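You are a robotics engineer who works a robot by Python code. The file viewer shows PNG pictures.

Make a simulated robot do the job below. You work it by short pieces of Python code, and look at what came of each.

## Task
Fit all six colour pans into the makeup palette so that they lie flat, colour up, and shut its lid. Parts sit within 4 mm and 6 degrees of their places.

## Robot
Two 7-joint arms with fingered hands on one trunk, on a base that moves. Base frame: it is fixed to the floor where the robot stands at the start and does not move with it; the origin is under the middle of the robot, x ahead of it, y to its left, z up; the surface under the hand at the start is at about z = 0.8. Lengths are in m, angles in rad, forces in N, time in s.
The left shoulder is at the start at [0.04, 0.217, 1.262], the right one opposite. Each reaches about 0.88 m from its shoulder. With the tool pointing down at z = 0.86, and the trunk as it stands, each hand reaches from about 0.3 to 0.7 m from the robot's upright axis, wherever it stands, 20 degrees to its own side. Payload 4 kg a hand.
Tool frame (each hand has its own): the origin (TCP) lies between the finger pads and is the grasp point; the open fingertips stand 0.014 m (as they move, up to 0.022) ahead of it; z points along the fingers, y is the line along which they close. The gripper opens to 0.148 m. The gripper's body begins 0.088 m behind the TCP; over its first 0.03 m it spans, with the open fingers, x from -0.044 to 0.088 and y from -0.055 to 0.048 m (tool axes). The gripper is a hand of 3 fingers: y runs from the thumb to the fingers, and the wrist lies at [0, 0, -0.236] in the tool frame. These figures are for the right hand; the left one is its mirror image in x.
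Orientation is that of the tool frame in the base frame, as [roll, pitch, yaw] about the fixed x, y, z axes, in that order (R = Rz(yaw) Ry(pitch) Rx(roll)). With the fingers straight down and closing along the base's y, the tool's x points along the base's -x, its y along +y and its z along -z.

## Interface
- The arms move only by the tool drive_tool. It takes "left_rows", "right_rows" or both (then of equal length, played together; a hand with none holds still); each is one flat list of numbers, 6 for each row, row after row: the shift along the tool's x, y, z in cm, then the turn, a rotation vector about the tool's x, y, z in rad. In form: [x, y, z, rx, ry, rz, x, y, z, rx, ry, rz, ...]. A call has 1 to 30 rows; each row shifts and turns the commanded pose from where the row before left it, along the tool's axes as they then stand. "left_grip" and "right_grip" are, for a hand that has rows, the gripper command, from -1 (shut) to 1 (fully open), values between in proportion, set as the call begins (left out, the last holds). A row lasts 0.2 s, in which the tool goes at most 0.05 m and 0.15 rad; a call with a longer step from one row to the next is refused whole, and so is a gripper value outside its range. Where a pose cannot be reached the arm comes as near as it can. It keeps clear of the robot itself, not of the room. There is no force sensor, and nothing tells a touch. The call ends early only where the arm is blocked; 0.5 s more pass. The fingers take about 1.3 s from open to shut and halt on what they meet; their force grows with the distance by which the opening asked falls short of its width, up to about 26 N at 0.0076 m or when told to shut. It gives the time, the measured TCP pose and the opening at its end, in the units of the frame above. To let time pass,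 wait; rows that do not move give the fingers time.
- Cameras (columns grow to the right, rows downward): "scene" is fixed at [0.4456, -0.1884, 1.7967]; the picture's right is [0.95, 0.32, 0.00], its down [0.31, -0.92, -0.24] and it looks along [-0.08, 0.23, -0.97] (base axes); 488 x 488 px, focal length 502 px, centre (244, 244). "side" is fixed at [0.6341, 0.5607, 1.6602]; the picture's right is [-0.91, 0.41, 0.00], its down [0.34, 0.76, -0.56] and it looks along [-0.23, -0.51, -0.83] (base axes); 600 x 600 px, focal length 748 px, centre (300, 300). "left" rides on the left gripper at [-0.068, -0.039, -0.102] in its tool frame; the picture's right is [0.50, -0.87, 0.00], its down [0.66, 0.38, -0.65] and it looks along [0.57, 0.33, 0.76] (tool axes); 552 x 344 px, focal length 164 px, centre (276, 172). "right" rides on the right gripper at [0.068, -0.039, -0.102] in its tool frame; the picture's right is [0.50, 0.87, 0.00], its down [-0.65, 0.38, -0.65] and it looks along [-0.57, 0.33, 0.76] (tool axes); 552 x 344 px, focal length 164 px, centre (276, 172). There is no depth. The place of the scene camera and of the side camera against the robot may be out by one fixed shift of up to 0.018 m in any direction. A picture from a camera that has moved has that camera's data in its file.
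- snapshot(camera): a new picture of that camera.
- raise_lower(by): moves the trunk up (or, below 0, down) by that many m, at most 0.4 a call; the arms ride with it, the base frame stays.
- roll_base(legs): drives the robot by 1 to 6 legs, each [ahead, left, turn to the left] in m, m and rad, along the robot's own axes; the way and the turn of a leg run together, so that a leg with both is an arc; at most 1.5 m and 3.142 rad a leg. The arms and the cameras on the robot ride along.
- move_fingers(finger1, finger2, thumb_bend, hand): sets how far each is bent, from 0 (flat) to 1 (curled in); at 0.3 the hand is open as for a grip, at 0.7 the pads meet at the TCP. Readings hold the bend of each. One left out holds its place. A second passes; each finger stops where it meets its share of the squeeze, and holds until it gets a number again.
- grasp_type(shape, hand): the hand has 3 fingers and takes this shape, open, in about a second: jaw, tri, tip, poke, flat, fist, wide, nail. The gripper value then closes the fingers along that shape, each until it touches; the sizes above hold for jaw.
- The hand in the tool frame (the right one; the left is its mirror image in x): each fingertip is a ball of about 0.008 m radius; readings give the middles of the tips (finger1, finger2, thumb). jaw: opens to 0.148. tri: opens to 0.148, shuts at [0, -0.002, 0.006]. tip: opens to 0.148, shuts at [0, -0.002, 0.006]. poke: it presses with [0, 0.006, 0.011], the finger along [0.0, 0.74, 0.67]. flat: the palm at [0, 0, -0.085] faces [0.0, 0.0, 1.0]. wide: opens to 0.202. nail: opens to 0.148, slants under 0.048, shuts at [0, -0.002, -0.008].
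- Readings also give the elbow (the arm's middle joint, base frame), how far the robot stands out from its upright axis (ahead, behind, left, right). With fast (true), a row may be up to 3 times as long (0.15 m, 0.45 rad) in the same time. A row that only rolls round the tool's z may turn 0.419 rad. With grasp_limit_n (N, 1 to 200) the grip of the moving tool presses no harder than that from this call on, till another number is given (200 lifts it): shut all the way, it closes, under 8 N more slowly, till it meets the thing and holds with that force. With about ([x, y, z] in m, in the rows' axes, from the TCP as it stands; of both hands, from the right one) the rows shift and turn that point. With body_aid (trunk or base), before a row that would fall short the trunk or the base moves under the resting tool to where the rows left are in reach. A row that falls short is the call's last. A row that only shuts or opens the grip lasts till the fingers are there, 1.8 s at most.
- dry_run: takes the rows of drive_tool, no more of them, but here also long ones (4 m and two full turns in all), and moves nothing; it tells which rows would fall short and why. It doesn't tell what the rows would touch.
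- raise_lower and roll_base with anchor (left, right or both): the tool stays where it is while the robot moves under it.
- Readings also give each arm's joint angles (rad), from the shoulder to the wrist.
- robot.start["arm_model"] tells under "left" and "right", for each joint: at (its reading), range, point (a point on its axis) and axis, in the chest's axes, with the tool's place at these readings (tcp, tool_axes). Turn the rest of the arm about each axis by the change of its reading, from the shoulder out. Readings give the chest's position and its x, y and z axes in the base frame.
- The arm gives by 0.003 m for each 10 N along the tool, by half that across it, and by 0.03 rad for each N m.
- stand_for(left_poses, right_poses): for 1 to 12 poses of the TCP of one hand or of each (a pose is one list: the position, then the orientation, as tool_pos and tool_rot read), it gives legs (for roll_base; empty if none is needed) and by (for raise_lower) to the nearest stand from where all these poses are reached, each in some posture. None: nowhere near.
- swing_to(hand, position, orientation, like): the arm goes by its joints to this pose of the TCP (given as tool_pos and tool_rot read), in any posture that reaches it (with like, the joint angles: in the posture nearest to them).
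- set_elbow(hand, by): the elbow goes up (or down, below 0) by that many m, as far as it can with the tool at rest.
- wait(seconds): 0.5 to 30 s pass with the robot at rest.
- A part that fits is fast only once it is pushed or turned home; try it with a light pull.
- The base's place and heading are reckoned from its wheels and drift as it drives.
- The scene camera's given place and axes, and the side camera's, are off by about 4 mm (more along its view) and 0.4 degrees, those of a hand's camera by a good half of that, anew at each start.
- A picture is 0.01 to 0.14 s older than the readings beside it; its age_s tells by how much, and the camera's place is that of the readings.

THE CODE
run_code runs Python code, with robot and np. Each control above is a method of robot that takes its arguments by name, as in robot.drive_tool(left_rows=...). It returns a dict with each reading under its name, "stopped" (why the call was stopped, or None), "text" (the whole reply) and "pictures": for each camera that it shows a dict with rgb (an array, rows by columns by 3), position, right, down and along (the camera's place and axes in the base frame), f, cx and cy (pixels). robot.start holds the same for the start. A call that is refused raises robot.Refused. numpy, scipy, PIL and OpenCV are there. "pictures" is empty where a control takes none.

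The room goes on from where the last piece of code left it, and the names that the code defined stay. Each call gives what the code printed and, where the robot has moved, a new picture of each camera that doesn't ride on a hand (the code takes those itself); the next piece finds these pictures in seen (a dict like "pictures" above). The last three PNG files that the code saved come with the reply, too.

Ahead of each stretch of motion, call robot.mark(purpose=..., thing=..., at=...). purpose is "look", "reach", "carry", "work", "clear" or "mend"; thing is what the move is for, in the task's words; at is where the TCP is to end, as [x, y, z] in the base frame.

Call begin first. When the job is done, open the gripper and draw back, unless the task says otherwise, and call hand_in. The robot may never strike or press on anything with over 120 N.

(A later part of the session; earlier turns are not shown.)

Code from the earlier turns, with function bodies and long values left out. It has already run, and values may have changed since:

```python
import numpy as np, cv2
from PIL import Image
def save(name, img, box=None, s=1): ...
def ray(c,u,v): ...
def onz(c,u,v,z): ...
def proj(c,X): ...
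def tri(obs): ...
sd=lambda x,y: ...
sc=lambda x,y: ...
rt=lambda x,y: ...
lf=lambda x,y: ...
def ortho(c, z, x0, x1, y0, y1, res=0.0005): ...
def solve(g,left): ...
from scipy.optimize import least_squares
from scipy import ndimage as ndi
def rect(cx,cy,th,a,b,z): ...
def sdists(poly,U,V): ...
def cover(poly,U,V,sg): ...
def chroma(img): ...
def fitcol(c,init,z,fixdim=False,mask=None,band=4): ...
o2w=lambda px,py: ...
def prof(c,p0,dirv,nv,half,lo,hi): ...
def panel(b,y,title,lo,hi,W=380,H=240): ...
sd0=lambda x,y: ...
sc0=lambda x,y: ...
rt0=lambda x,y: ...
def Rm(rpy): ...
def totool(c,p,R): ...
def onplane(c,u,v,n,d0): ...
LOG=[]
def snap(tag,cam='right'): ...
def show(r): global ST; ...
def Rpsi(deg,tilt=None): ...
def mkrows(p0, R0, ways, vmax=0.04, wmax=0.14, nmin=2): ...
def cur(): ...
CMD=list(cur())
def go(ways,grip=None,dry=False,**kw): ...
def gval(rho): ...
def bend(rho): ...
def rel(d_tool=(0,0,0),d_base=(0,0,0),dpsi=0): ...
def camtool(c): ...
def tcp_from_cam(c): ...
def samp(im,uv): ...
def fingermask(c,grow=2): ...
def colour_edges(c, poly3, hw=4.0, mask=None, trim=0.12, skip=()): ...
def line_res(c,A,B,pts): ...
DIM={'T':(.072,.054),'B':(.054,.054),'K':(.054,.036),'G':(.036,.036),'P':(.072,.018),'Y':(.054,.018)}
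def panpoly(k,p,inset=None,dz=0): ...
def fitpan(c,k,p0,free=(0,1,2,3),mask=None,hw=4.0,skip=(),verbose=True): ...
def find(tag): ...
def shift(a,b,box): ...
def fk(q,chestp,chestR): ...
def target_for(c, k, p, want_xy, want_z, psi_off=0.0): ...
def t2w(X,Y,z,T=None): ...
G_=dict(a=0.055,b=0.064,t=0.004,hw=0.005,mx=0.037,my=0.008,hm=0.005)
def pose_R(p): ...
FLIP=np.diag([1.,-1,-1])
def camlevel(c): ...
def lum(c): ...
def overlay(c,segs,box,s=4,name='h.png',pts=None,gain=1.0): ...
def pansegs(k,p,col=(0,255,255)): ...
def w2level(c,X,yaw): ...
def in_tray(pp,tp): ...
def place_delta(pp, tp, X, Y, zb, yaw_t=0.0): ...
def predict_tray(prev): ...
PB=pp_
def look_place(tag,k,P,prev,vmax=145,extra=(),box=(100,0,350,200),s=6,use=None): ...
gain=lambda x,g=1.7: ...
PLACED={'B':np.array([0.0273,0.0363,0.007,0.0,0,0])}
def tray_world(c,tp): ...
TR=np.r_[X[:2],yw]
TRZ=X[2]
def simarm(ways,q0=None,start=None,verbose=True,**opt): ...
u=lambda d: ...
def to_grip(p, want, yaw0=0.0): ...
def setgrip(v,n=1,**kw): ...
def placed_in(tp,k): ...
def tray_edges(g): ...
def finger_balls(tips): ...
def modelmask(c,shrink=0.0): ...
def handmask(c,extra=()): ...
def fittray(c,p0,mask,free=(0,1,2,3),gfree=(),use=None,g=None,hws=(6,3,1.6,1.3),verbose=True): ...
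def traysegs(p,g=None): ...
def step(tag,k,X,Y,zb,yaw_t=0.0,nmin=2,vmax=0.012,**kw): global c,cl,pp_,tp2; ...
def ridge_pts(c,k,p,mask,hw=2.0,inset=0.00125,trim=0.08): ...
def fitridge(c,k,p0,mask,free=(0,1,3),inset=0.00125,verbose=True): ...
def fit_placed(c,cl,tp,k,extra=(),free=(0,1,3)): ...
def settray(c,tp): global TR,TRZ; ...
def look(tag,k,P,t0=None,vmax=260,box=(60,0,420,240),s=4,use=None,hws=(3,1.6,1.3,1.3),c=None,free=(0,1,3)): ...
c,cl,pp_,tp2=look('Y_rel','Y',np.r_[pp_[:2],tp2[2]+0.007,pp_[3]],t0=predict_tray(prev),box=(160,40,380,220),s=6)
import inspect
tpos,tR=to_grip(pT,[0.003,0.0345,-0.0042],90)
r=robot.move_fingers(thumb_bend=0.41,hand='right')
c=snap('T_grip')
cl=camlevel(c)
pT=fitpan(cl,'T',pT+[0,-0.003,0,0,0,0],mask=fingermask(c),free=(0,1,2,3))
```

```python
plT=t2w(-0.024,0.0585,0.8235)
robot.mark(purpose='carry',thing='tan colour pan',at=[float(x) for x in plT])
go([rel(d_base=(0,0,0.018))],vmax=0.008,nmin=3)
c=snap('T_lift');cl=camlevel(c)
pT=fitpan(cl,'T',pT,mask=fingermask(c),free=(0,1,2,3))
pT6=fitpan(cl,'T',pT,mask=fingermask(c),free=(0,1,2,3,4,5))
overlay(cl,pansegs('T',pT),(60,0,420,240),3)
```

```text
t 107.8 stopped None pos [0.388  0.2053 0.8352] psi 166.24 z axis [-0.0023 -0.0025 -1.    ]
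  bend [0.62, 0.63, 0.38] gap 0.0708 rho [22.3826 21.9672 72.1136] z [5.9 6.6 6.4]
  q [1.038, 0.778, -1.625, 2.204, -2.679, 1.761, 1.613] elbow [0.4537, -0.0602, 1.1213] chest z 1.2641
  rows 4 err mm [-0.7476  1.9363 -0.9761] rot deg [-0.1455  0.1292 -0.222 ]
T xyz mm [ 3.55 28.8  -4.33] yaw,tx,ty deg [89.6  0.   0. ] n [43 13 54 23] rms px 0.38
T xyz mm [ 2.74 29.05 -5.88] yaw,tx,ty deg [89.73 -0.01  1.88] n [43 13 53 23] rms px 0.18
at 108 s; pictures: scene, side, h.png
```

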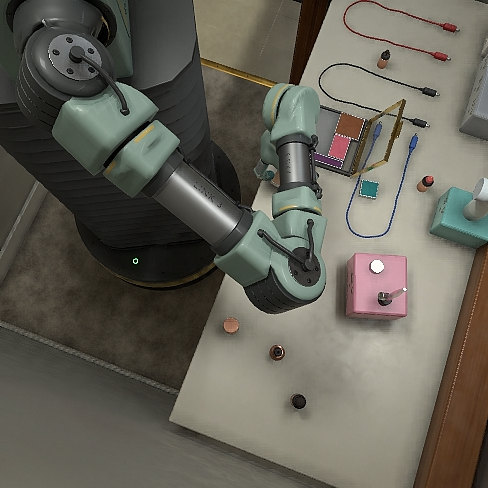

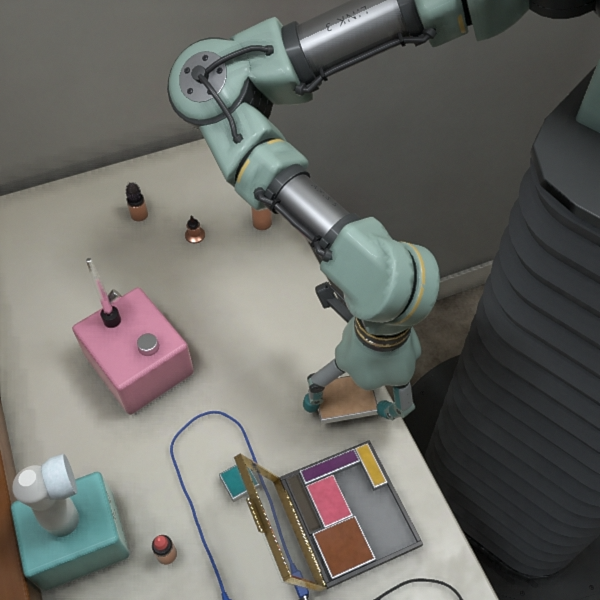

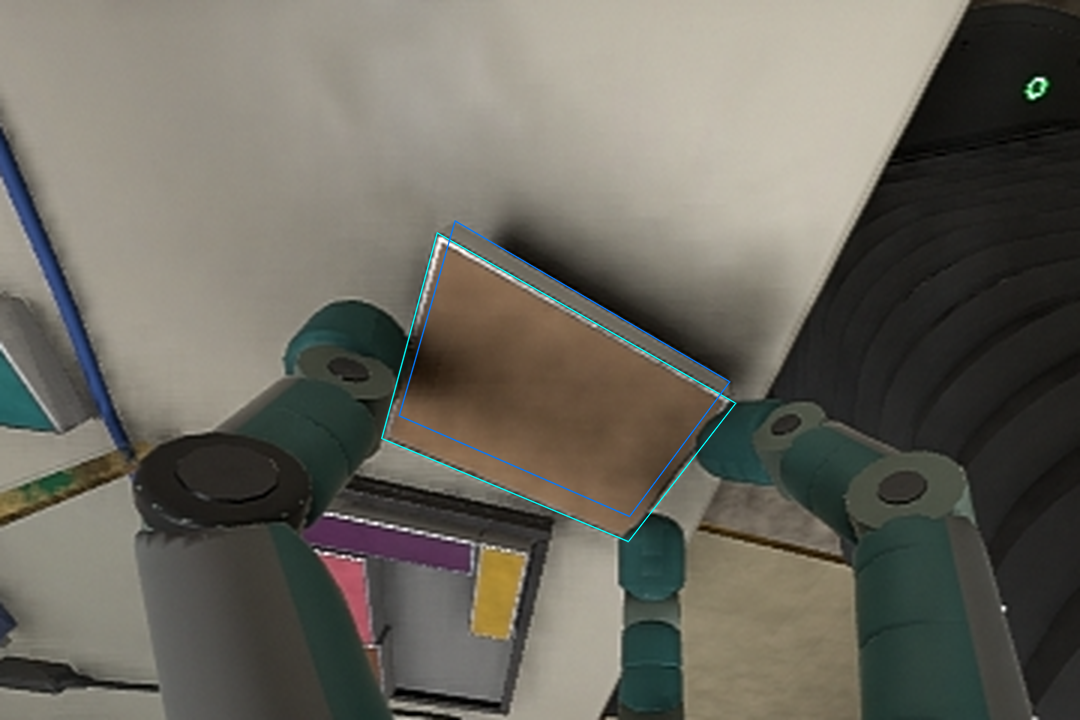

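```python
for tag in ['T_pre2','T_grip','T_lift']:
    cc=find(tag);print(tag,np.round(cc['tips']*1000,1).tolist())
    q=fitpan(camlevel(cc),'T',[0.003,0.034 if tag=='T_pre2' else 0.030,-0.0045,np.pi/2],mask=fingermask(cc),free=(0,1,2,3,4,5))
print([x['tag'] for x in LOG])
for tag in ['B_grip2','B_lift2','B_over','B_near']:
    cc=find(tag);print(tag)
    try: q=fitpan(camlevel(cc),'B',np.r_[PB[:4],0,0],mask=fingermask(cc),free=(0,1,2,3,4,5))
    except Exception as e: print(e)
a=gain(find('T_grip')['rgb'],1.4) if False else None
im=np.hstack([np.clip(find(t)['rgb'][60:200,90:290]*1.4,0,255).astype(np.uint8) for t in['T_grip','T_lift']]);save('h.png',im,None,3)
```

```text
T_pre2 [[17.7, 11.8, 5.6], [-17.8, 11.1, 4.9], [-0.7, -79.7, 6.1]]
T xyz mm [ 3.21 34.35 -3.96] yaw,tx,ty deg [89.65  1.21  0.2 ] n [44 17 56 30] rms px 0.19
T_grip [[17.7, 11.8, 5.6], [-17.8, 11.1, 4.9], [0.5, -75.9, 6.1]]
T xyz mm [ 3.18 31.03 -4.22] yaw,tx,ty deg [89.96  0.84  0.36] n [43 11 55 26] rms px 0.20
T_lift [[18.7, 12.3, 5.9], [-18.4, 12.0, 6.6], [-1.4, -72.1, 6.4]]
T xyz mm [ 2.74 29.05 -5.88] yaw,tx,ty deg [89.74 -0.01  1.87] n [43 13 53 23] rms px 0.18
['afterbase', 'B_hover', 'B_hover2', 'B_hover3', 'B_low', 'B_touch', 'B_pre', 'B_grip', 'B_lift', 'afterbase2', 'B_pre2', 'B_pre3', 'B_grip2', 'B_lift2', 'B_over', 'B_near', 'B_set', 'B_set2', 'B_rel', 'B_rel', 'B_push', 'B_push', 'P_hover', 'P_pre', 'P_grip', 'P_grip2', 'P_lift', 'P_over', 'P_near', 'P_set', 'P_set2', 'P_rel', 'P_push', 'K_hover', 'K_pre', 'K_grip', 'K_lift', 'K_over', 'K_near', 'K_set', 'K_rel', 'Y_hover', 'Y_pre', 'Y_grip', 'Y_lift', 'Y_pre2', 'Y_grip2', 'Y_lift2', 'Y_way', 'Y_over', 'Y_near', 'Y_set', 'Y_set2', 'Y_rel', 'x0', 'T_hover', 'T_hover2', 'T_hover3', 'T_pre', 'T_pre2', 'T_grip', 'T_lift']
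B_grip2
B xyz mm [-0.06 21.67 -2.78] yaw,tx,ty deg [-0.72  1.24 -0.22] n [16 30 11 38] rms px 0.18
B_lift2
B xyz mm [-0.09 21.47 -3.17] yaw,tx,ty deg [-0.98  1.99  0.64] n [17 30 11 37] rms px 0.19
B_over
B xyz mm [-1.3  21.09 -5.04] yaw,tx,ty deg [ 0.5  -2.07  3.94] n [17 30 11 37] rms px 0.27
B_near
B xyz mm [-0.7  21.2  -4.01] yaw,tx,ty deg [-0.1  -0.78  3.02] n [17 30 11 37] rms px 0.16
at 108 s; pictures: h.png
```

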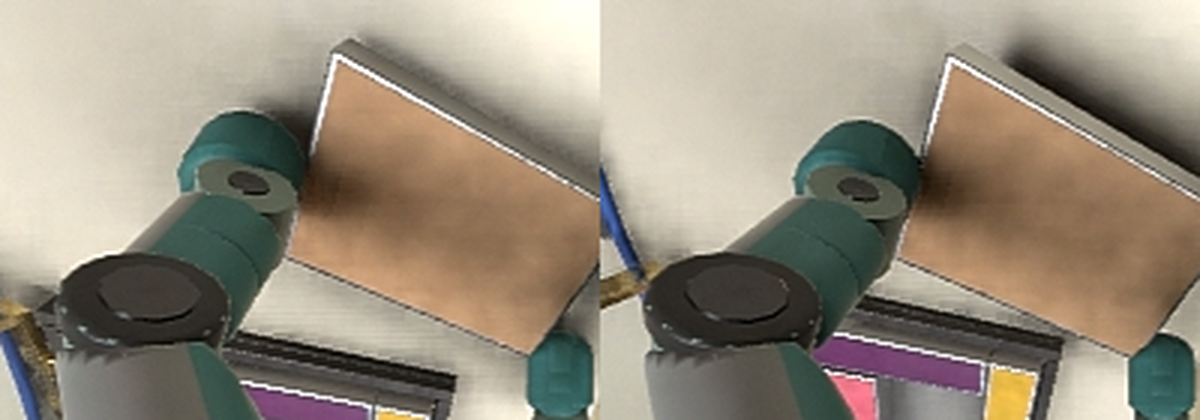

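```python
psiP_=90+np.degrees(TR[2])+0.3
Rp=Rpsi(psiP_)
cen=t2w(-0.0295,0.0285,TRZ+0.0115+0.014)
over=cen-Rp@FLIP@np.array([0.0032,0.0289,-0.0052])
print(over)
p0=CMD[0].copy()
ways=[(p0+[0.002,0.008,0.011],Rpsi(161),0.6),(np.r_[(p0[:2]+over[:2])/2,0.849],Rpsi(126)),(over,Rp)]
simarm(ways,vmax=0.03,wmax=0.12)
go(ways,vmax=0.03,wmax=0.12)
c,cl,pp_,tp2=look('T_over','T',pT,free=(0,1,2,3))
q=fitpan(cl,'T',pp_,mask=fingermask(c),free=(0,1,2,3,4,5))
```

```text
[0.4437 0.3766 0.8411]
q end [ 0.97    0.3082 -1.2942  1.6095 -2.8159  2.0298  2.5436] 
q min [ 0.97    0.3082 -1.6218  1.6095 -2.8159  1.7479  1.5967] 
q max [ 1.0447  0.7775 -1.2942  2.1888 -2.6614  2.0298  2.5436] 
elbow end [0.4391 0.0973 1.0701] elbow min y -0.064 min z 1.070
t 111.0 stopped None pos [0.4417 0.3776 0.8394] psi 89.74 z axis [ 0.004  -0.0046 -1.    ]
  bend [0.62, 0.63, 0.38] gap 0.0708 rho [22.3826 21.9672 72.1136] z [5.9 6.6 6.4]
  q [1.038, 0.332, -1.401, 1.648, -2.71, 1.943, 2.66] elbow [0.4535, 0.0939, 1.0877] chest z 1.2626
  rows 13 err mm [-1.9521  0.9707 -1.7082] rot deg [-0.2643 -0.2279  0.0485]
T xyz mm [ 2.74 29.04 -6.29] yaw,tx,ty deg [89.8  0.   0. ] n [42 13 54 22] rms px 0.59
T ridge xyz [ 3.23 28.77 -5.48] yaw,tx,ty [89.63  0.    0.  ] {0: (60, -0.15), 1: (15, 0.43), 2: (92, -0.05), 3: (40, 0.06)}
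Traceback (most recent call last):
  File "code85", line 10, in <module>
    c,cl,pp_,tp2=look('T_over','T',pT,free=(0,1,2,3))
                 ~~~~^^^^^^^^^^^^^^^^^^^^^^^^^^^^^^^^
  File "code69", line 18, in look
    tp,g,pts=fittray(cl,t0,mk,hws=hws,use=use)
             ~~~~~~~^^^^^^^^^^^^^^^^^^^^^^^^^^
  File "code48", line 56, in fittray
    pts=np.array(pts);idx=pts[:,0].astype(int)
                          ~~~^^^^^
IndexError: too many indices for array: array is 1-dimensional, but 2 were indexed
at 111 s; pictures: scene, side
```

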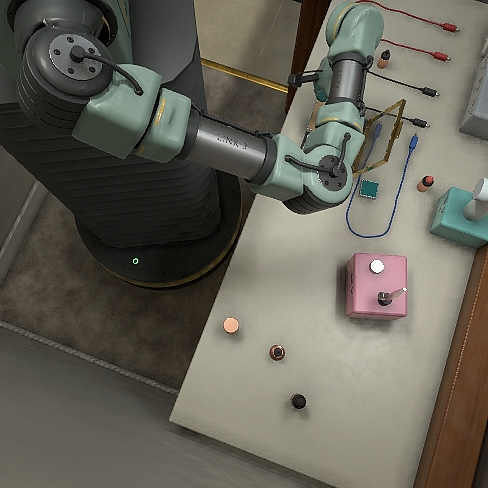

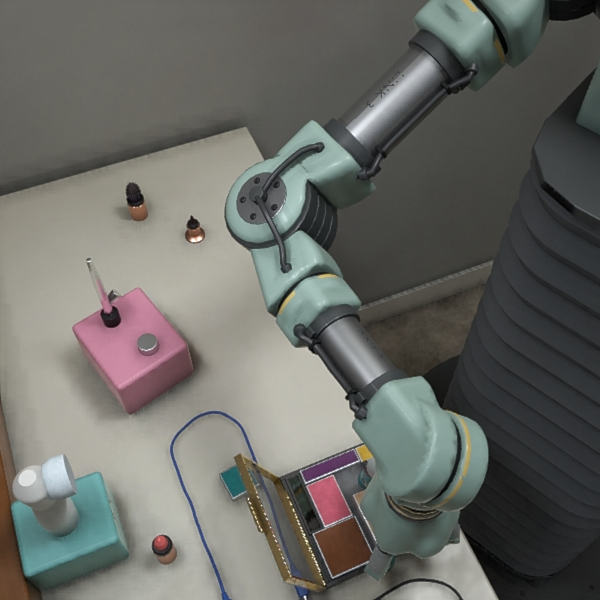

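```python
c=find('T_over');cl=camlevel(c)
t0=np.r_[w2level(c,[TR[0],TR[1],TRZ],TR[2]),0,0];print(t0)
pp_=np.array([0.00323,0.02877,-0.00548,np.radians(89.63),0,0])
segs=pansegs('T',pp_)
for kk in PLACED: segs+=pansegs(kk,placed_in(t0,kk),(0,255,0))[:4]
segs+=traysegs(t0,G_)
overlay(cl,segs,(40,20,380,260),4,gain=1.4)
save('h2.png',np.clip(c['rgb']*1.4,0,255).astype(np.uint8),(40,20,380,260),4)
print(G_)
```

```text
[-0.0277  0.0577 -0.0277  3.1344  0.      0.    ]
{'a': 0.054285, 'b': 0.063168, 't': 0.00453, 'hw': 0.00452, 'mx': 0.03665, 'my': 0.007896, 'hm': 0.0061, 'H': 0.0075, 'be': 0.0003}
at 111 s; pictures: h.png, h2.png
```

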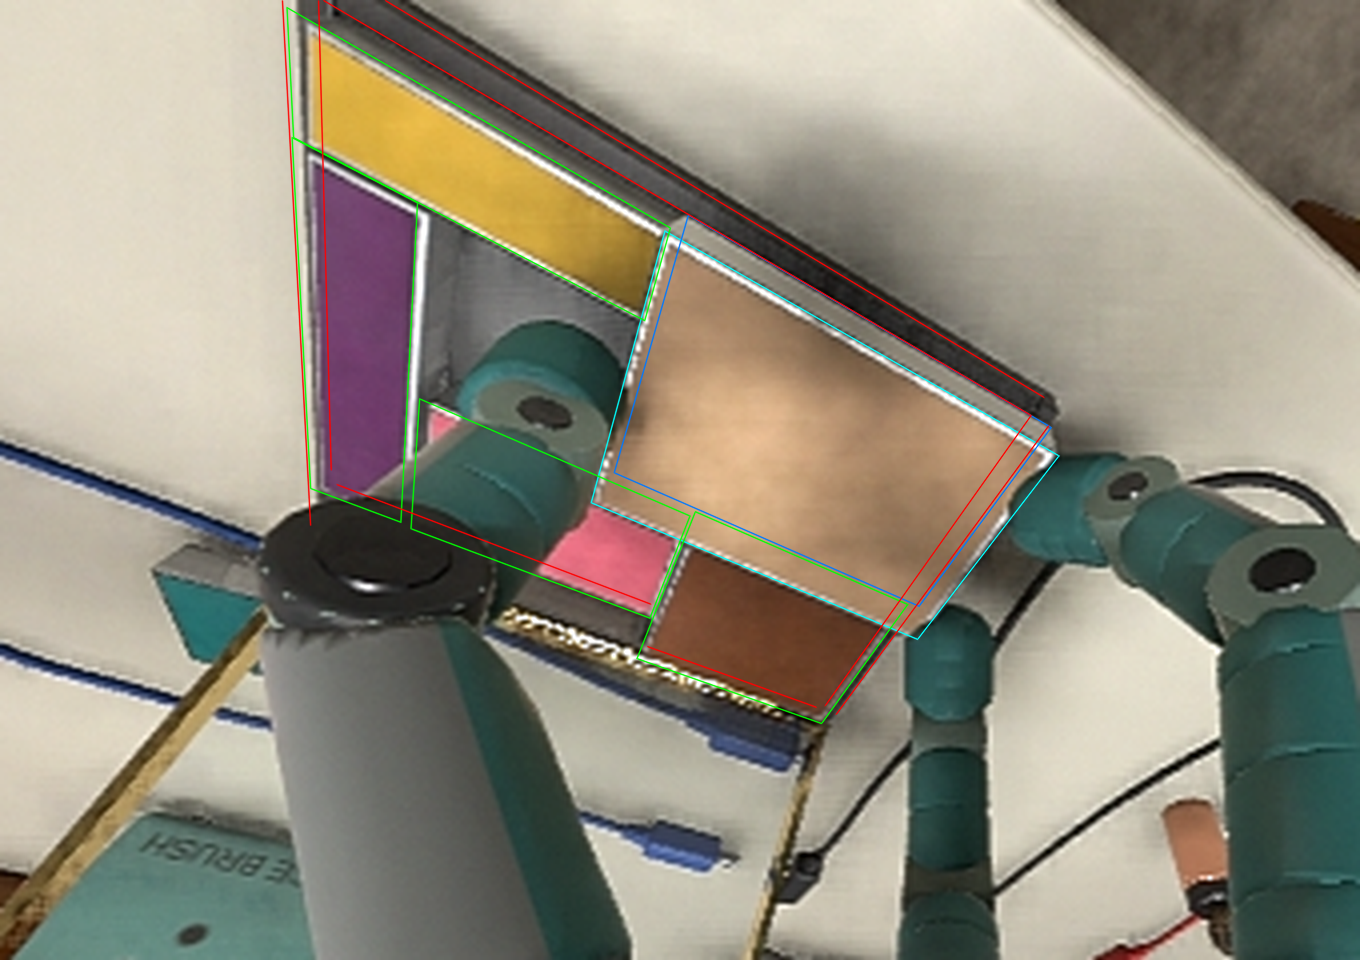

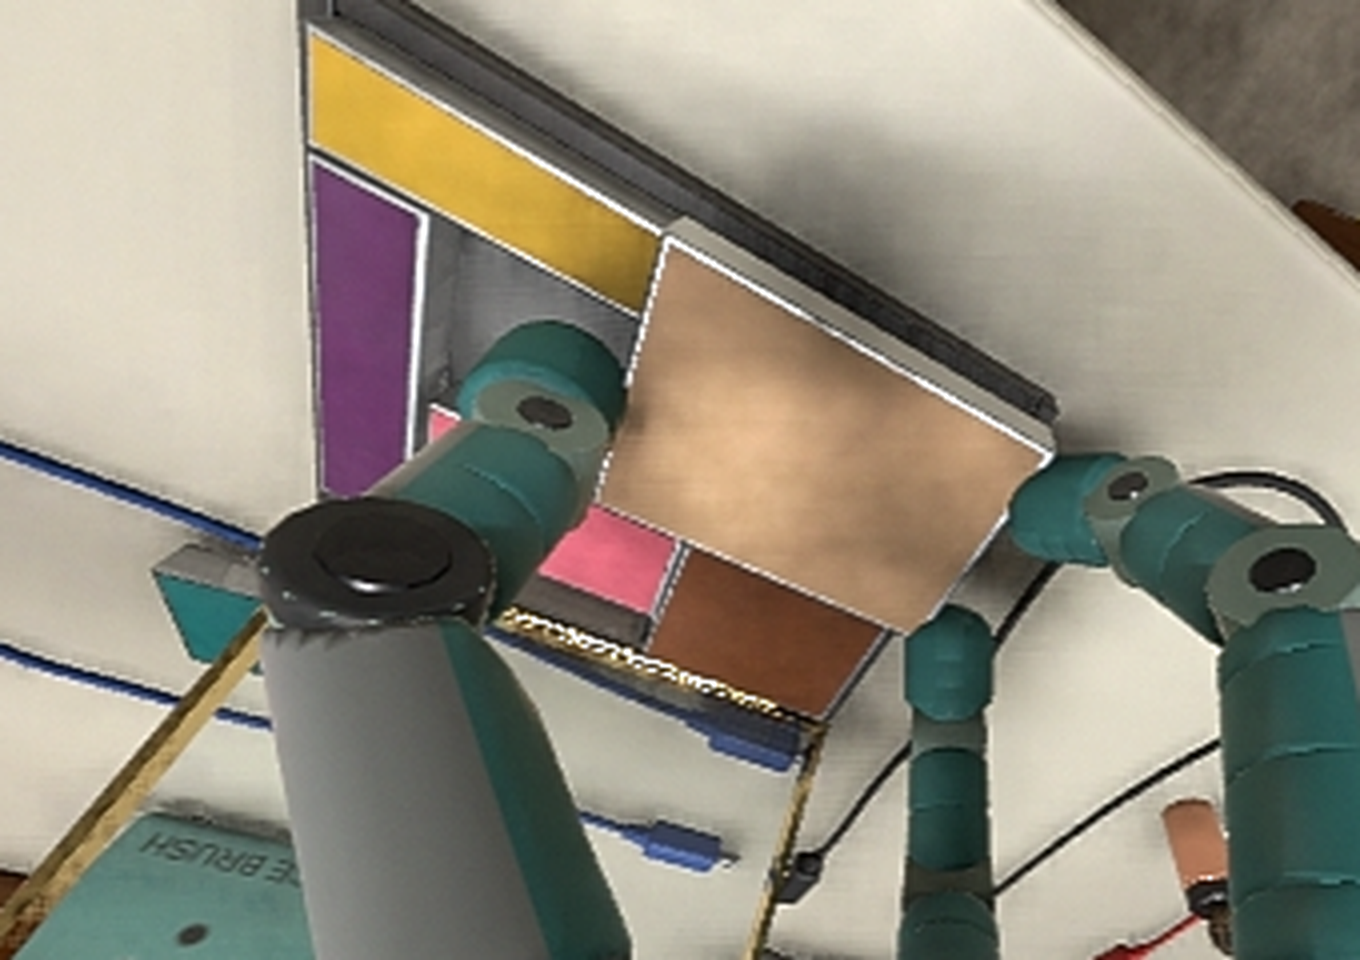

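```python
def heldmask(c,cl,k,pp,sh=0.001):
    mk=modelmask(c,sh)
    if k:
        t=np.zeros(mk.shape,np.uint8);cv2.fillConvexPoly(t,cv2.convexHull(np.round(proj(cl,np.vstack([panpoly(k,pp,0),panpoly(k,pp,0,-.012)]))).astype(np.int32)),1);mk|=ndi.binary_dilation(t>0,iterations=1)
    return mk
def fitgroup(cl,t0,mk,keys,free=(0,1,2,3),hws=(5,3,2.5,2.5)):
    p=np.array(t0,float);free=list(free)
    for hw in hws:
        data=[]
        for k in keys:
            try:
                E=colour_edges(cl,panpoly(k,placed_in(p,k)),hw,mk)
                if len(E): data.append((k,E))
            except Exception as e: print(k,e)
        def res(x):
            q=p.copy();q[free]=x;out=[]
            for k,E in data:
                Q=panpoly(k,placed_in(q,k));idx=E[:,0].astype(int);out.append(line_res(cl,Q[idx],Q[(idx+1)%4],E[:,1:3]))
            return np.concatenate(out)
        r=least_squares(res,p[free],x_scale=np.array([1e-3]*3+[.02]*3)[free],loss='soft_l1',f_scale=0.3);p[free]=r.x
    print('group xyz',np.round(p[:3]*1000,2),np.round(np.degrees(p[3:]),2));i=0
    for k,E in data:
        idx=E[:,0].astype(int);f=r.fun[i:i+len(E)];i+=len(E)
        print('   ',k,{int(j):(int((idx==j).sum()),round(float(np.median(f[idx==j])),2)) for j in sorted(set(idx))})
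    return p,np.vstack([E[:,1:3] for k,E in data])
mk=heldmask(c,cl,'T',pp_)
tg,pts=fitgroup(cl,t0+[0,0,-0.002,0,0,0],mk,'YPK')
segs=pansegs('T',pp_)
for kk in PLACED: segs+=pansegs(kk,placed_in(tg,kk),(0,255,0))[:4]
segs+=traysegs(tg,G_)
overlay(cl,segs,(80,0,340,210),4,gain=1.4,pts=pts)
d,yaw=in_tray(pp_,tg);print(d*1000,yaw)
```

```text
group xyz [-28.39  56.48 -27.48] [179.31   0.     0.  ]
    Y {0: (51, -0.16), 1: (13, -0.1), 2: (47, -0.14)}
    P {0: (19, -0.32), 1: (14, 0.21), 2: (41, -0.04)}
    K {2: (12, 0.34), 3: (9, 0.19)}
[-31.9532  27.3299  21.9977] 0.31808205694396463
at 111 s; pictures: h.png
```

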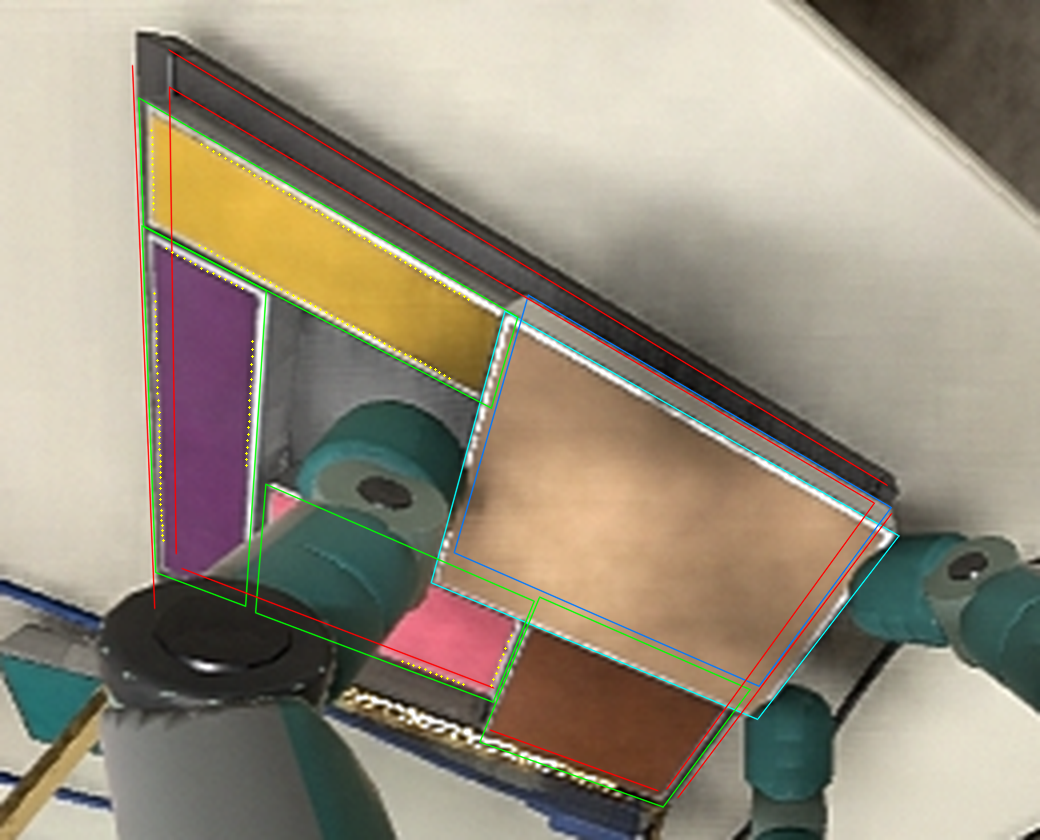

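```python
def level_tilt(c):
    # world up in the level frame -> tx,ty of a level thing
    tp,tR=tcp_from_cam(c);n=FLIP@tR.T@np.array([0,0,1.]);return np.array([-n[1],n[0]])
def placed_in(tp,k):
    q=PLACED[k];R=pose_R(tp);return np.r_[tp[:3]+R@q[:3],tp[3]+q[3],tp[4],tp[5]]
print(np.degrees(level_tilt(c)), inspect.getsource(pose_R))
t1=tg.copy();t1[4:]=level_tilt(c)
tg,pts=fitgroup(cl,t1+[0,0,-0.001,0,0,0],mk,'YPKB',hws=(5,4,3,2.5,2.5))
d,yaw=in_tray(pp_,tg);print(d*1000,yaw)
tg6,pts=fitgroup(cl,tg,mk,'YPKB',free=range(6),hws=(3,2.5,2.5))
d,yaw=in_tray(pp_,tg6);print(d*1000,yaw)
segs=pansegs('T',pp_)
for kk in PLACED: segs+=pansegs(kk,placed_in(tg,kk),(0,255,0))[:4]
segs+=traysegs(tg,G_)
pl=[proj(cl,np.vstack([panpoly(kk,placed_in(tg,kk),0),panpoly(kk,placed_in(tg,kk),0,-.007)])) for kk in PLACED]
for use in(['Nf','Rf'],):
    try:
        t3,g3,p3=fittray(cl,tg,mk,use=use,free=(0,1,3),hws=(3,1.6,1.3))
    except Exception as e: print(e)
overlay(cl,segs,(80,0,340,210),4,gain=1.4,pts=pts)
```

```text
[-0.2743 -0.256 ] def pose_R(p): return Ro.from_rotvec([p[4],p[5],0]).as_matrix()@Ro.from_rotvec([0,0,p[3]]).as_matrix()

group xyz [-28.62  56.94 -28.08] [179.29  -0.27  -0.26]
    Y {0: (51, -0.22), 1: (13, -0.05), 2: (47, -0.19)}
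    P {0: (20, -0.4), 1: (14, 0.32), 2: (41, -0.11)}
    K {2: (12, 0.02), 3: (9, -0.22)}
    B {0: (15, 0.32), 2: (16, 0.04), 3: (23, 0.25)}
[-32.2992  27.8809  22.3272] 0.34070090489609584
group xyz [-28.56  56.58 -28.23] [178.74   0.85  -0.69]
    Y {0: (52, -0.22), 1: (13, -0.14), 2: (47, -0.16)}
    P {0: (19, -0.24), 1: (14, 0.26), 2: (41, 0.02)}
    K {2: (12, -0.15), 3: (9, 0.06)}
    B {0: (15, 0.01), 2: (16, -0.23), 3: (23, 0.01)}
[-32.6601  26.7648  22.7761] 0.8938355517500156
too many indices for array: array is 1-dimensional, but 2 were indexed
at 111 s; pictures: h.png
```

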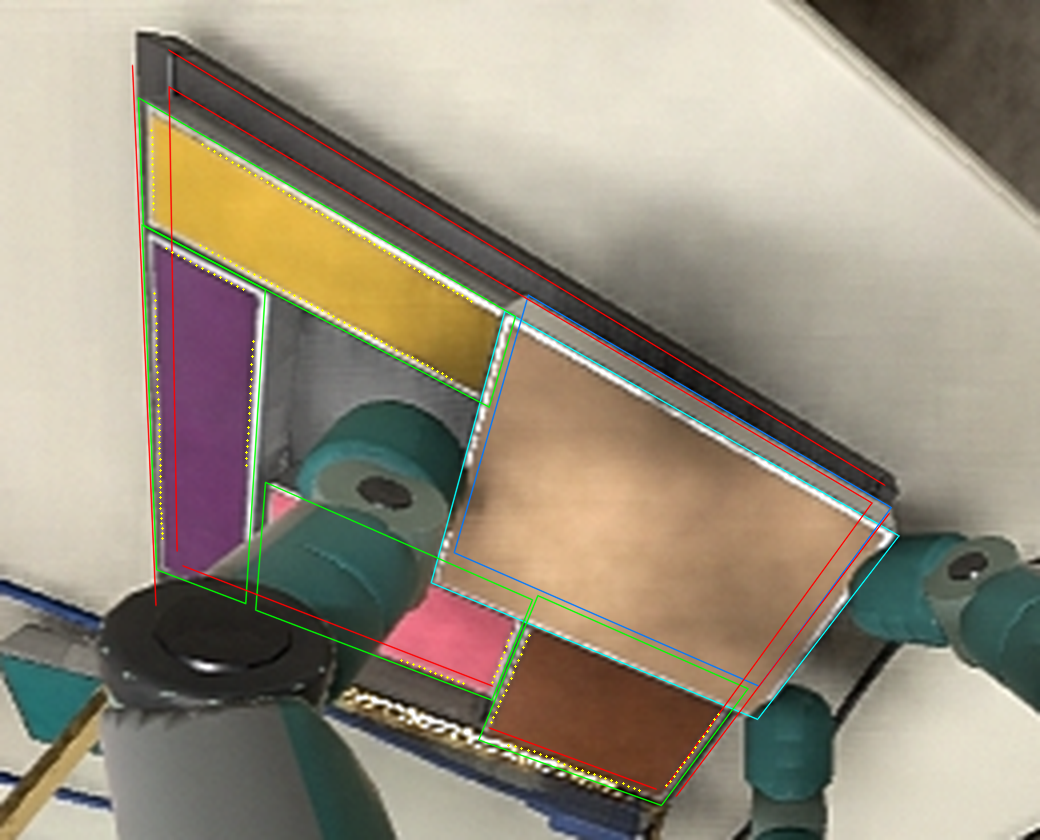

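```python
def look2(tag,k,P,t0,keys,box=(80,0,340,210),s=4,c=None,hws=(4,3,2.5,2.5),pfree=(0,1,2,3)):
    c=snap(tag) if c is None else c;cl=camlevel(c);pp_=None
    if k:
        fm=fingermask(c) if k!='G' else modelmask(c,0.001)
        pp_=fitpan(cl,k,P,mask=fm,free=pfree)
        try: pr=fitridge(cl,k,pp_,modelmask(c,0.0035),free=pfree)
        except Exception as e: pr=None;print('no ridge')
    mk=heldmask(c,cl,k,pp_)
    t0=np.r_[t0[:4],level_tilt(c)]
    tg,pts=fitgroup(cl,t0,mk,keys,hws=hws)
    segs=traysegs(tg,G_)
    if k:
        for nm,q in(('colour',pp_),('ridge',pr)):
            if q is None: continue
            d,yaw=in_tray(q,tg);print('=> %s %s X %.2f Y %.2f bottom %.2f yaw %.2f'%(nm,k,d[0]*1e3,d[1]*1e3,d[2]*1e3-11.5,yaw))
        if pr is not None: pp_=(pp_+pr)/2
        segs+=pansegs(k,pp_)
    for kk in PLACED: segs+=pansegs(kk,placed_in(tg,kk),(0,255,0))[:4]
    overlay(cl,segs,box,s,pts=pts,gain=1.3)
    return c,cl,pp_,tg
def step2(tag,k,X,Y,zb,keys,yaw_t=0.0,nmin=2,vmax=0.012,**kw):
    global c,cl,pp_,tp2
    tpos,tR=place_delta(pp_,tp2,X,Y,zb,yaw_t);print('move mm',(tpos-CMD[0])*1000)
    prev=(CMD[0].copy(),CMD[1].copy(),tp2.copy())
    go([(tpos,tR)],vmax=vmax,nmin=nmin)
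    c,cl,pp_,tp2=look2(tag,k,pp_,predict_tray(prev),keys,**kw)
tp2=tg.copy()
step2('T_near','T',-0.0305,0.0283,0.003,'YPKB',yaw_t=-0.1,vmax=0.005)
```

```text
pan in tray frame: X -32.30 Y 27.88 bottom 10.83 yaw 0.34
move mm [ 1.9927  0.3977 -7.8332]
t 112.0 stopped None pos [0.4449 0.3774 0.8318] psi 89.34 z axis [ 0.001   0.0006 -1.    ]
  bend [0.62, 0.63, 0.38] gap 0.0708 rho [22.3826 21.9672 72.1136] z [5.9 6.6 6.4]
  q [1.023, 0.332, -1.395, 1.625, -2.71, 1.922, 2.655] elbow [0.4474, 0.0961, 1.0832] chest z 1.2626
  rows 3 err mm [-0.7448  0.373  -1.475 ] rot deg [ 0.0332 -0.0577  0.0886]
T xyz mm [ 2.89 29.21 -6.07] yaw,tx,ty deg [89.86  0.    0.  ] n [42 13 54 22] rms px 0.53
T ridge xyz [ 3.23 28.78 -5.52] yaw,tx,ty [89.62  0.    0.  ] {0: (65, -0.14), 1: (15, 0.41), 2: (92, -0.05), 3: (40, 0.06)}
group xyz [-27.54  57.37 -20.47] [180.09   0.01   0.06]
    Y {0: (55, -0.29), 1: (14, -0.02), 2: (50, -0.26)}
    P {0: (23, -0.5), 1: (15, 0.24), 2: (43, -0.14)}
    K {2: (10, -0.05), 3: (12, -0.3)}
    B {0: (17, 0.29), 2: (18, -0.01), 3: (24, 0.5)}
=> colour T X -30.37 Y 28.21 bottom 2.95 yaw -0.22
=> ridge T X -30.71 Y 28.63 bottom 3.49 yaw -0.46
at 112 s; pictures: scene, side, h.png
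```

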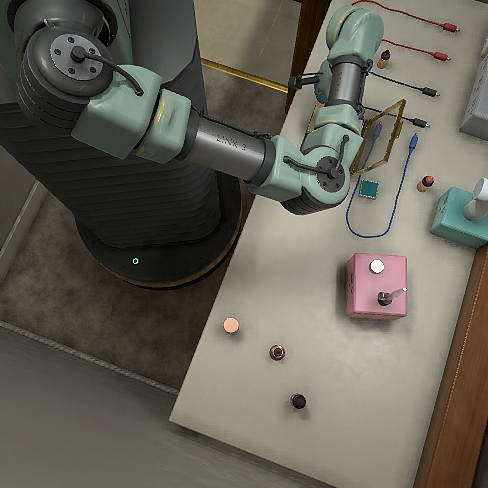

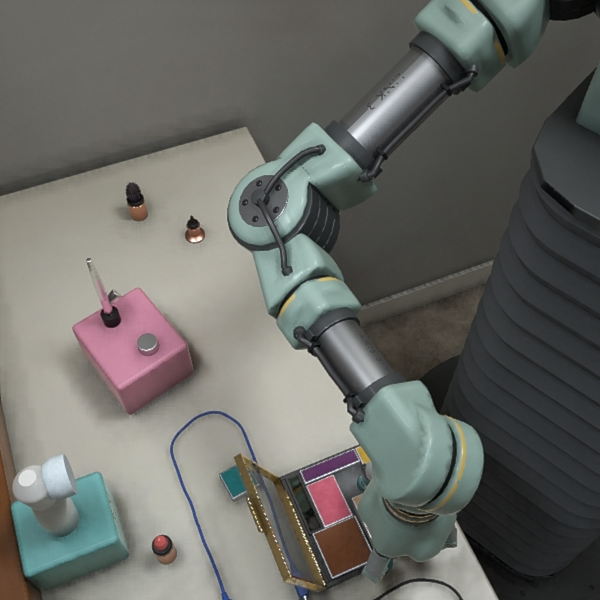

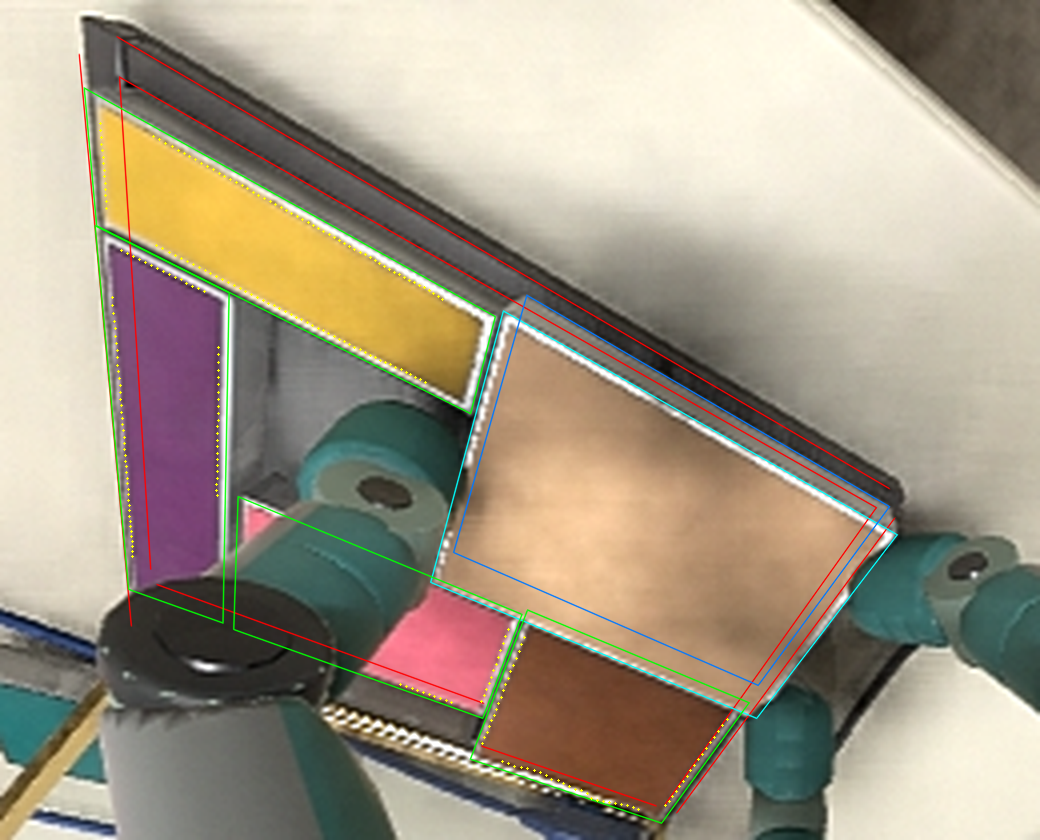

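```python
PLACED['B'][0]=0.0270
step2('T_slide','T',-0.0260,0.0271,0.002,'YPK',yaw_t=0.0,vmax=0.002,nmin=3)
mk=heldmask(c,cl,'T',pp_)
qB=fitpan(cl,'B',placed_in(tp2,'B'),mask=mk,free=(0,1),hw=2.5);print('B in tray',in_tray(qB,tp2)[0]*1000)
c_=find('T_near');cl_=camlevel(c_)
X,yw=tray_world(c,tp2);print(X,np.degrees(yw))
```

```text
pan in tray frame: X -30.54 Y 28.42 bottom 3.22 yaw -0.34
move mm [ 4.3477 -1.3531 -1.2145]
t 113.1 stopped None pos [0.4488 0.3773 0.8301] psi 89.74 z axis [ 0.      0.0006 -1.    ]
  bend [0.62, 0.63, 0.38] gap 0.0708 rho [22.3826 21.9672 72.1136] z [5.9 6.6 6.4]
  q [1.025, 0.332, -1.393, 1.611, -2.705, 1.913, 2.639] elbow [0.4474, 0.0961, 1.0832] chest z 1.2626
  rows 4 err mm [-1.1925  1.6261 -1.9604] rot deg [ 0.034  -0.0002  0.1453]
T xyz mm [ 3.04 29.15 -5.95] yaw,tx,ty deg [89.87  0.    0.  ] n [43 13 54 22] rms px 0.47
T ridge xyz [ 3.22 28.8  -5.57] yaw,tx,ty [89.62  0.    0.  ] {0: (58, -0.17), 1: (16, 0.39), 2: (92, -0.05), 3: (39, 0.06)}
group xyz [-22.76  56.55 -17.36] [179.67  -0.08   0.03]
    Y {0: (58, -0.21), 1: (15, -0.1), 2: (53, -0.19)}
    P {0: (27, -0.45), 1: (16, 0.26), 2: (46, -0.06)}
    K {2: (10, 0.58), 3: (12, 0.41)}
=> colour T X -25.95 Y 27.26 bottom -0.11 yaw 0.20
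=> ridge T X -26.13 Y 27.61 bottom 0.27 yaw -0.05
B xyz mm [-47.91  21.31 -10.3 ] yaw,tx,ty deg [179.67  -0.08   0.03] n [17  0 18 24] rms px 0.41
B in tray [24.9509 35.3877  7.0024]
[0.4703 0.3202 0.8126] -0.6363297587158393
at 113 s; pictures: scene, side, h.png
```

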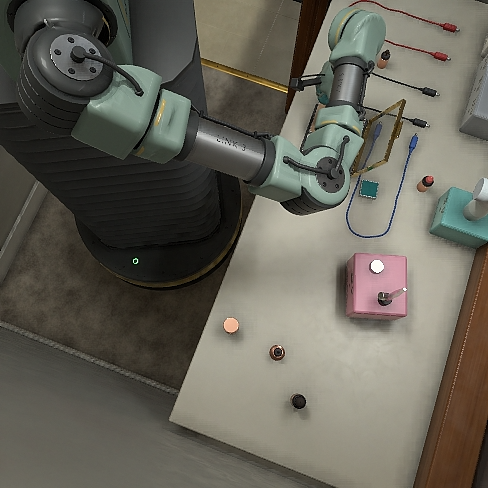

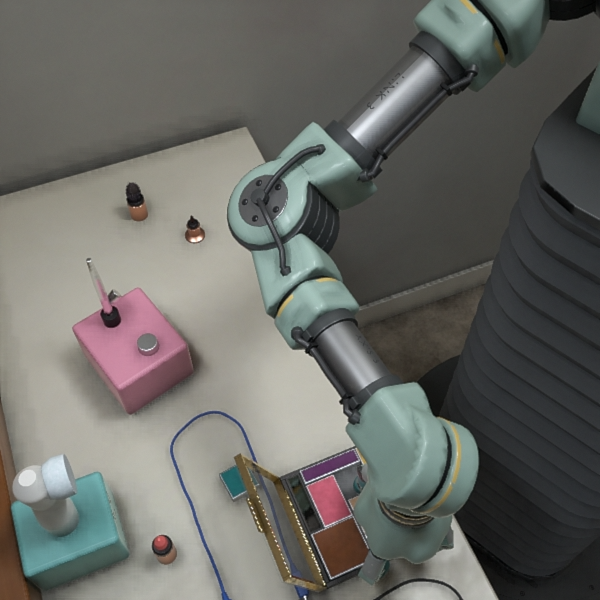

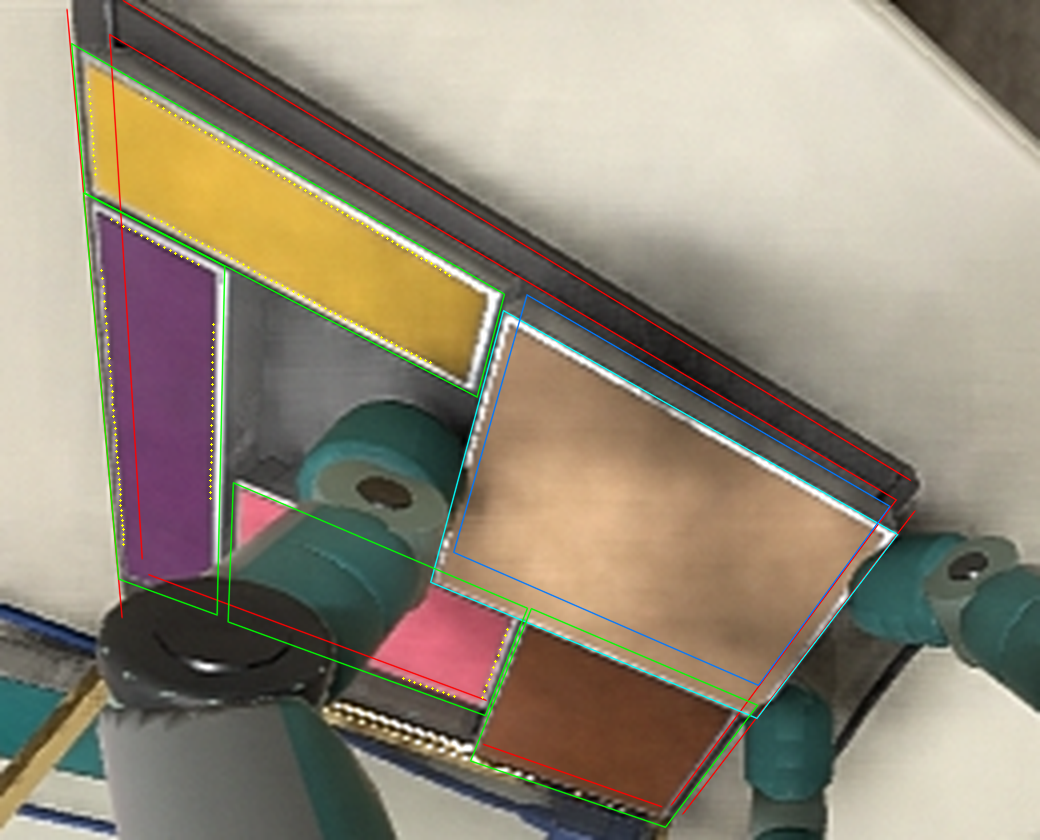

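```python
def fitgroup2(cl,t0,mk,keys,extra=(),free=(0,1,2,3),hws=(4,3,2.5,2.5),dins=True):
    # extra: (key, index) of PLACED entries fitted too; dins: a common edge bias in px
    p=np.array(t0,float);free=list(free);PL={k:PLACED[k].copy() for k in keys};bias=0.
    def pin(q,k,PL):
        R=pose_R(q);return np.r_[q[:3]+R@PL[k][:3],q[3]+PL[k][3],q[4],q[5]]
    for hw in hws:
        data=[]
        for k in keys:
            E=colour_edges(cl,panpoly(k,pin(p,k,PL)),hw,mk)
            if len(E): data.append((k,E))
        def unpack(x):
            q=p.copy();q[free]=x[:len(free)];P2={k:v.copy() for k,v in PL.items()}
            for (k,i),v in zip(extra,x[len(free):]): P2[k][i]=v
            return q,P2
        def res(x):
            q,P2=unpack(x);out=[]
            for k,E in data:
                Q=panpoly(k,pin(q,k,P2));idx=E[:,0].astype(int);out.append(line_res(cl,Q[idx],Q[(idx+1)%4],E[:,1:3]))
            return np.concatenate(out)
        x0=np.r_[p[free],[PL[k][i] for k,i in extra]]
        r=least_squares(res,x0,x_scale=np.r_[np.array([1e-3]*3+[.02]*3)[free],[1e-3 if i<3 else .02 for k,i in extra]],loss='soft_l1',f_scale=0.3);p,PL=unpack(r.x)
    print('group xyz',np.round(p[:3]*1000,2),np.round(np.degrees(p[3:]),2),{k+'XYZa'[i]:round(float(PL[k][i])*(1000 if i<3 else 57.3),2) for k,i in extra})
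    return p,PL
for tag in['T_over','T_near','T_slide']:
    c_=find(tag);cl_=camlevel(c_);mk_=heldmask(c_,cl_,'T',pp_)
    t_={'T_over':[-28.6,56.9,-28.1,179.3],'T_near':[-27.5,57.4,-20.5,180.1],'T_slide':[-23.2,56.9,-18.4,179.7]}[tag]
    t_=np.r_[np.array(t_[:3])/1000,np.radians(t_[3]),level_tilt(c_)]
    PLACED['B'][0]=0.026
    g_,PL=fitgroup2(cl_,t_,mk_,'YPKB',extra=[('B',0)])
    d,yaw=in_tray(pp_,g_);print(tag,'T',d*1000-[0,0,11.5],yaw,'tray',tray_world(c_,g_))
im=np.hstack([np.clip(find(t)['rgb'][40:220,170:330]*1.6,0,255).astype(np.uint8) for t in['T_near','T_slide']]);save('h.png',im,None,4)
```

```text
group xyz [-28.61  56.88 -27.93] [179.21  -0.27  -0.26] {'BX': 24.69}
T_over T [-32.2258  27.5659  10.4026] 0.5338681188986811 tray (array([0.4704, 0.3198, 0.8102]), np.float64(-0.017237667748910567))
group xyz [-27.52  57.23 -20.15] [179.91   0.01   0.06] {'BX': 23.68}
T_near T [-30.6817  28.2012   2.9354] -0.16456339983037083 tray (array([0.4715, 0.32  , 0.8099]), np.float64(-0.012959478714503316))
group xyz [-23.25  57.38 -18.57] [179.68  -0.08   0.03] {'BX': 25.97}
T_slide T [-26.5343  28.2744   1.2908] 0.06339349388548499 tray (array([0.4708, 0.3194, 0.8114]), np.float64(-0.010910636595850782))
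at 113 s; pictures: h.png
```

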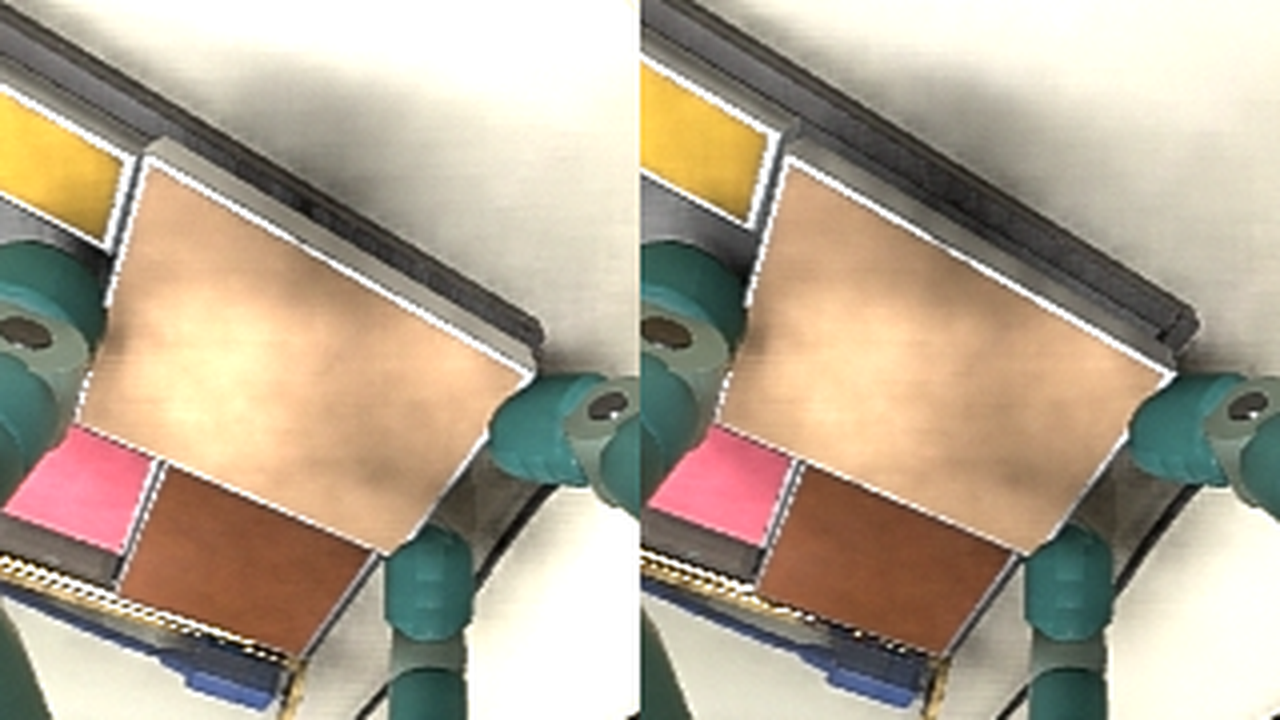

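```python
c=find('T_slide');cl=camlevel(c)
tp2=g_.copy()
def zoom(c,box,s,g=1.6,gam=1.0):
    a=np.clip((c['rgb'][box[1]:box[3],box[0]:box[2]]/255.)**gam*g*255,0,255).astype(np.uint8)
    return np.array(Image.fromarray(a).resize((a.shape[1]*s,a.shape[0]*s),Image.BICUBIC))
save('h.png',np.hstack([zoom(c,(185,55,235,115),12,1.3,0.7),zoom(c,(270,100,320,160),12,1.5,0.6)]))
# true outlines
DT={k:(v[0]-0.001,v[1]-0.001) for k,v in DIM.items()}
def truesegs(k,p,col=(0,255,255),col2=(0,128,255)):
    Q=panpoly(k,p,0.0005);B=panpoly(k,p,0.0005,-0.0115)
    return [(Q[i],Q[(i+1)%4],col) for i in range(4)]+[(B[i],B[(i+1)%4],col2) for i in range(4)]
def tw(tp,X,Y,z=0): return tp[:3]+pose_R(tp)@np.array([X,Y,z])
def wallsegs(tp,a=0.0539,b=0.0628,t=0.0047):
    out=[]
    for A,B in((a,b),(a+t,b+t)):
        Q=[tw(tp,*q) for q in((A,B),(-A,B),(-A,-B),(A,-B))];out+=[(Q[i],Q[(i+1)%4],(255,0,0)) for i in range(4)]
    return out
segs=truesegs('T',pp_)+wallsegs(tp2)+truesegs('Y',placed_in(tp2,'Y'),(0,255,0))[:4]
overlay(cl,segs,(185,55,235,115),12,name='a.png',gain=1.8);overlay(cl,segs,(270,100,320,160),12,name='b.png',gain=2.2)
save('h2.png',np.hstack([np.array(Image.open(n)) for n in('a.png','b.png')]))
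import os;os.remove('a.png');os.remove('b.png')
```

```text
at 113 s; pictures: h.png, h2.png
```

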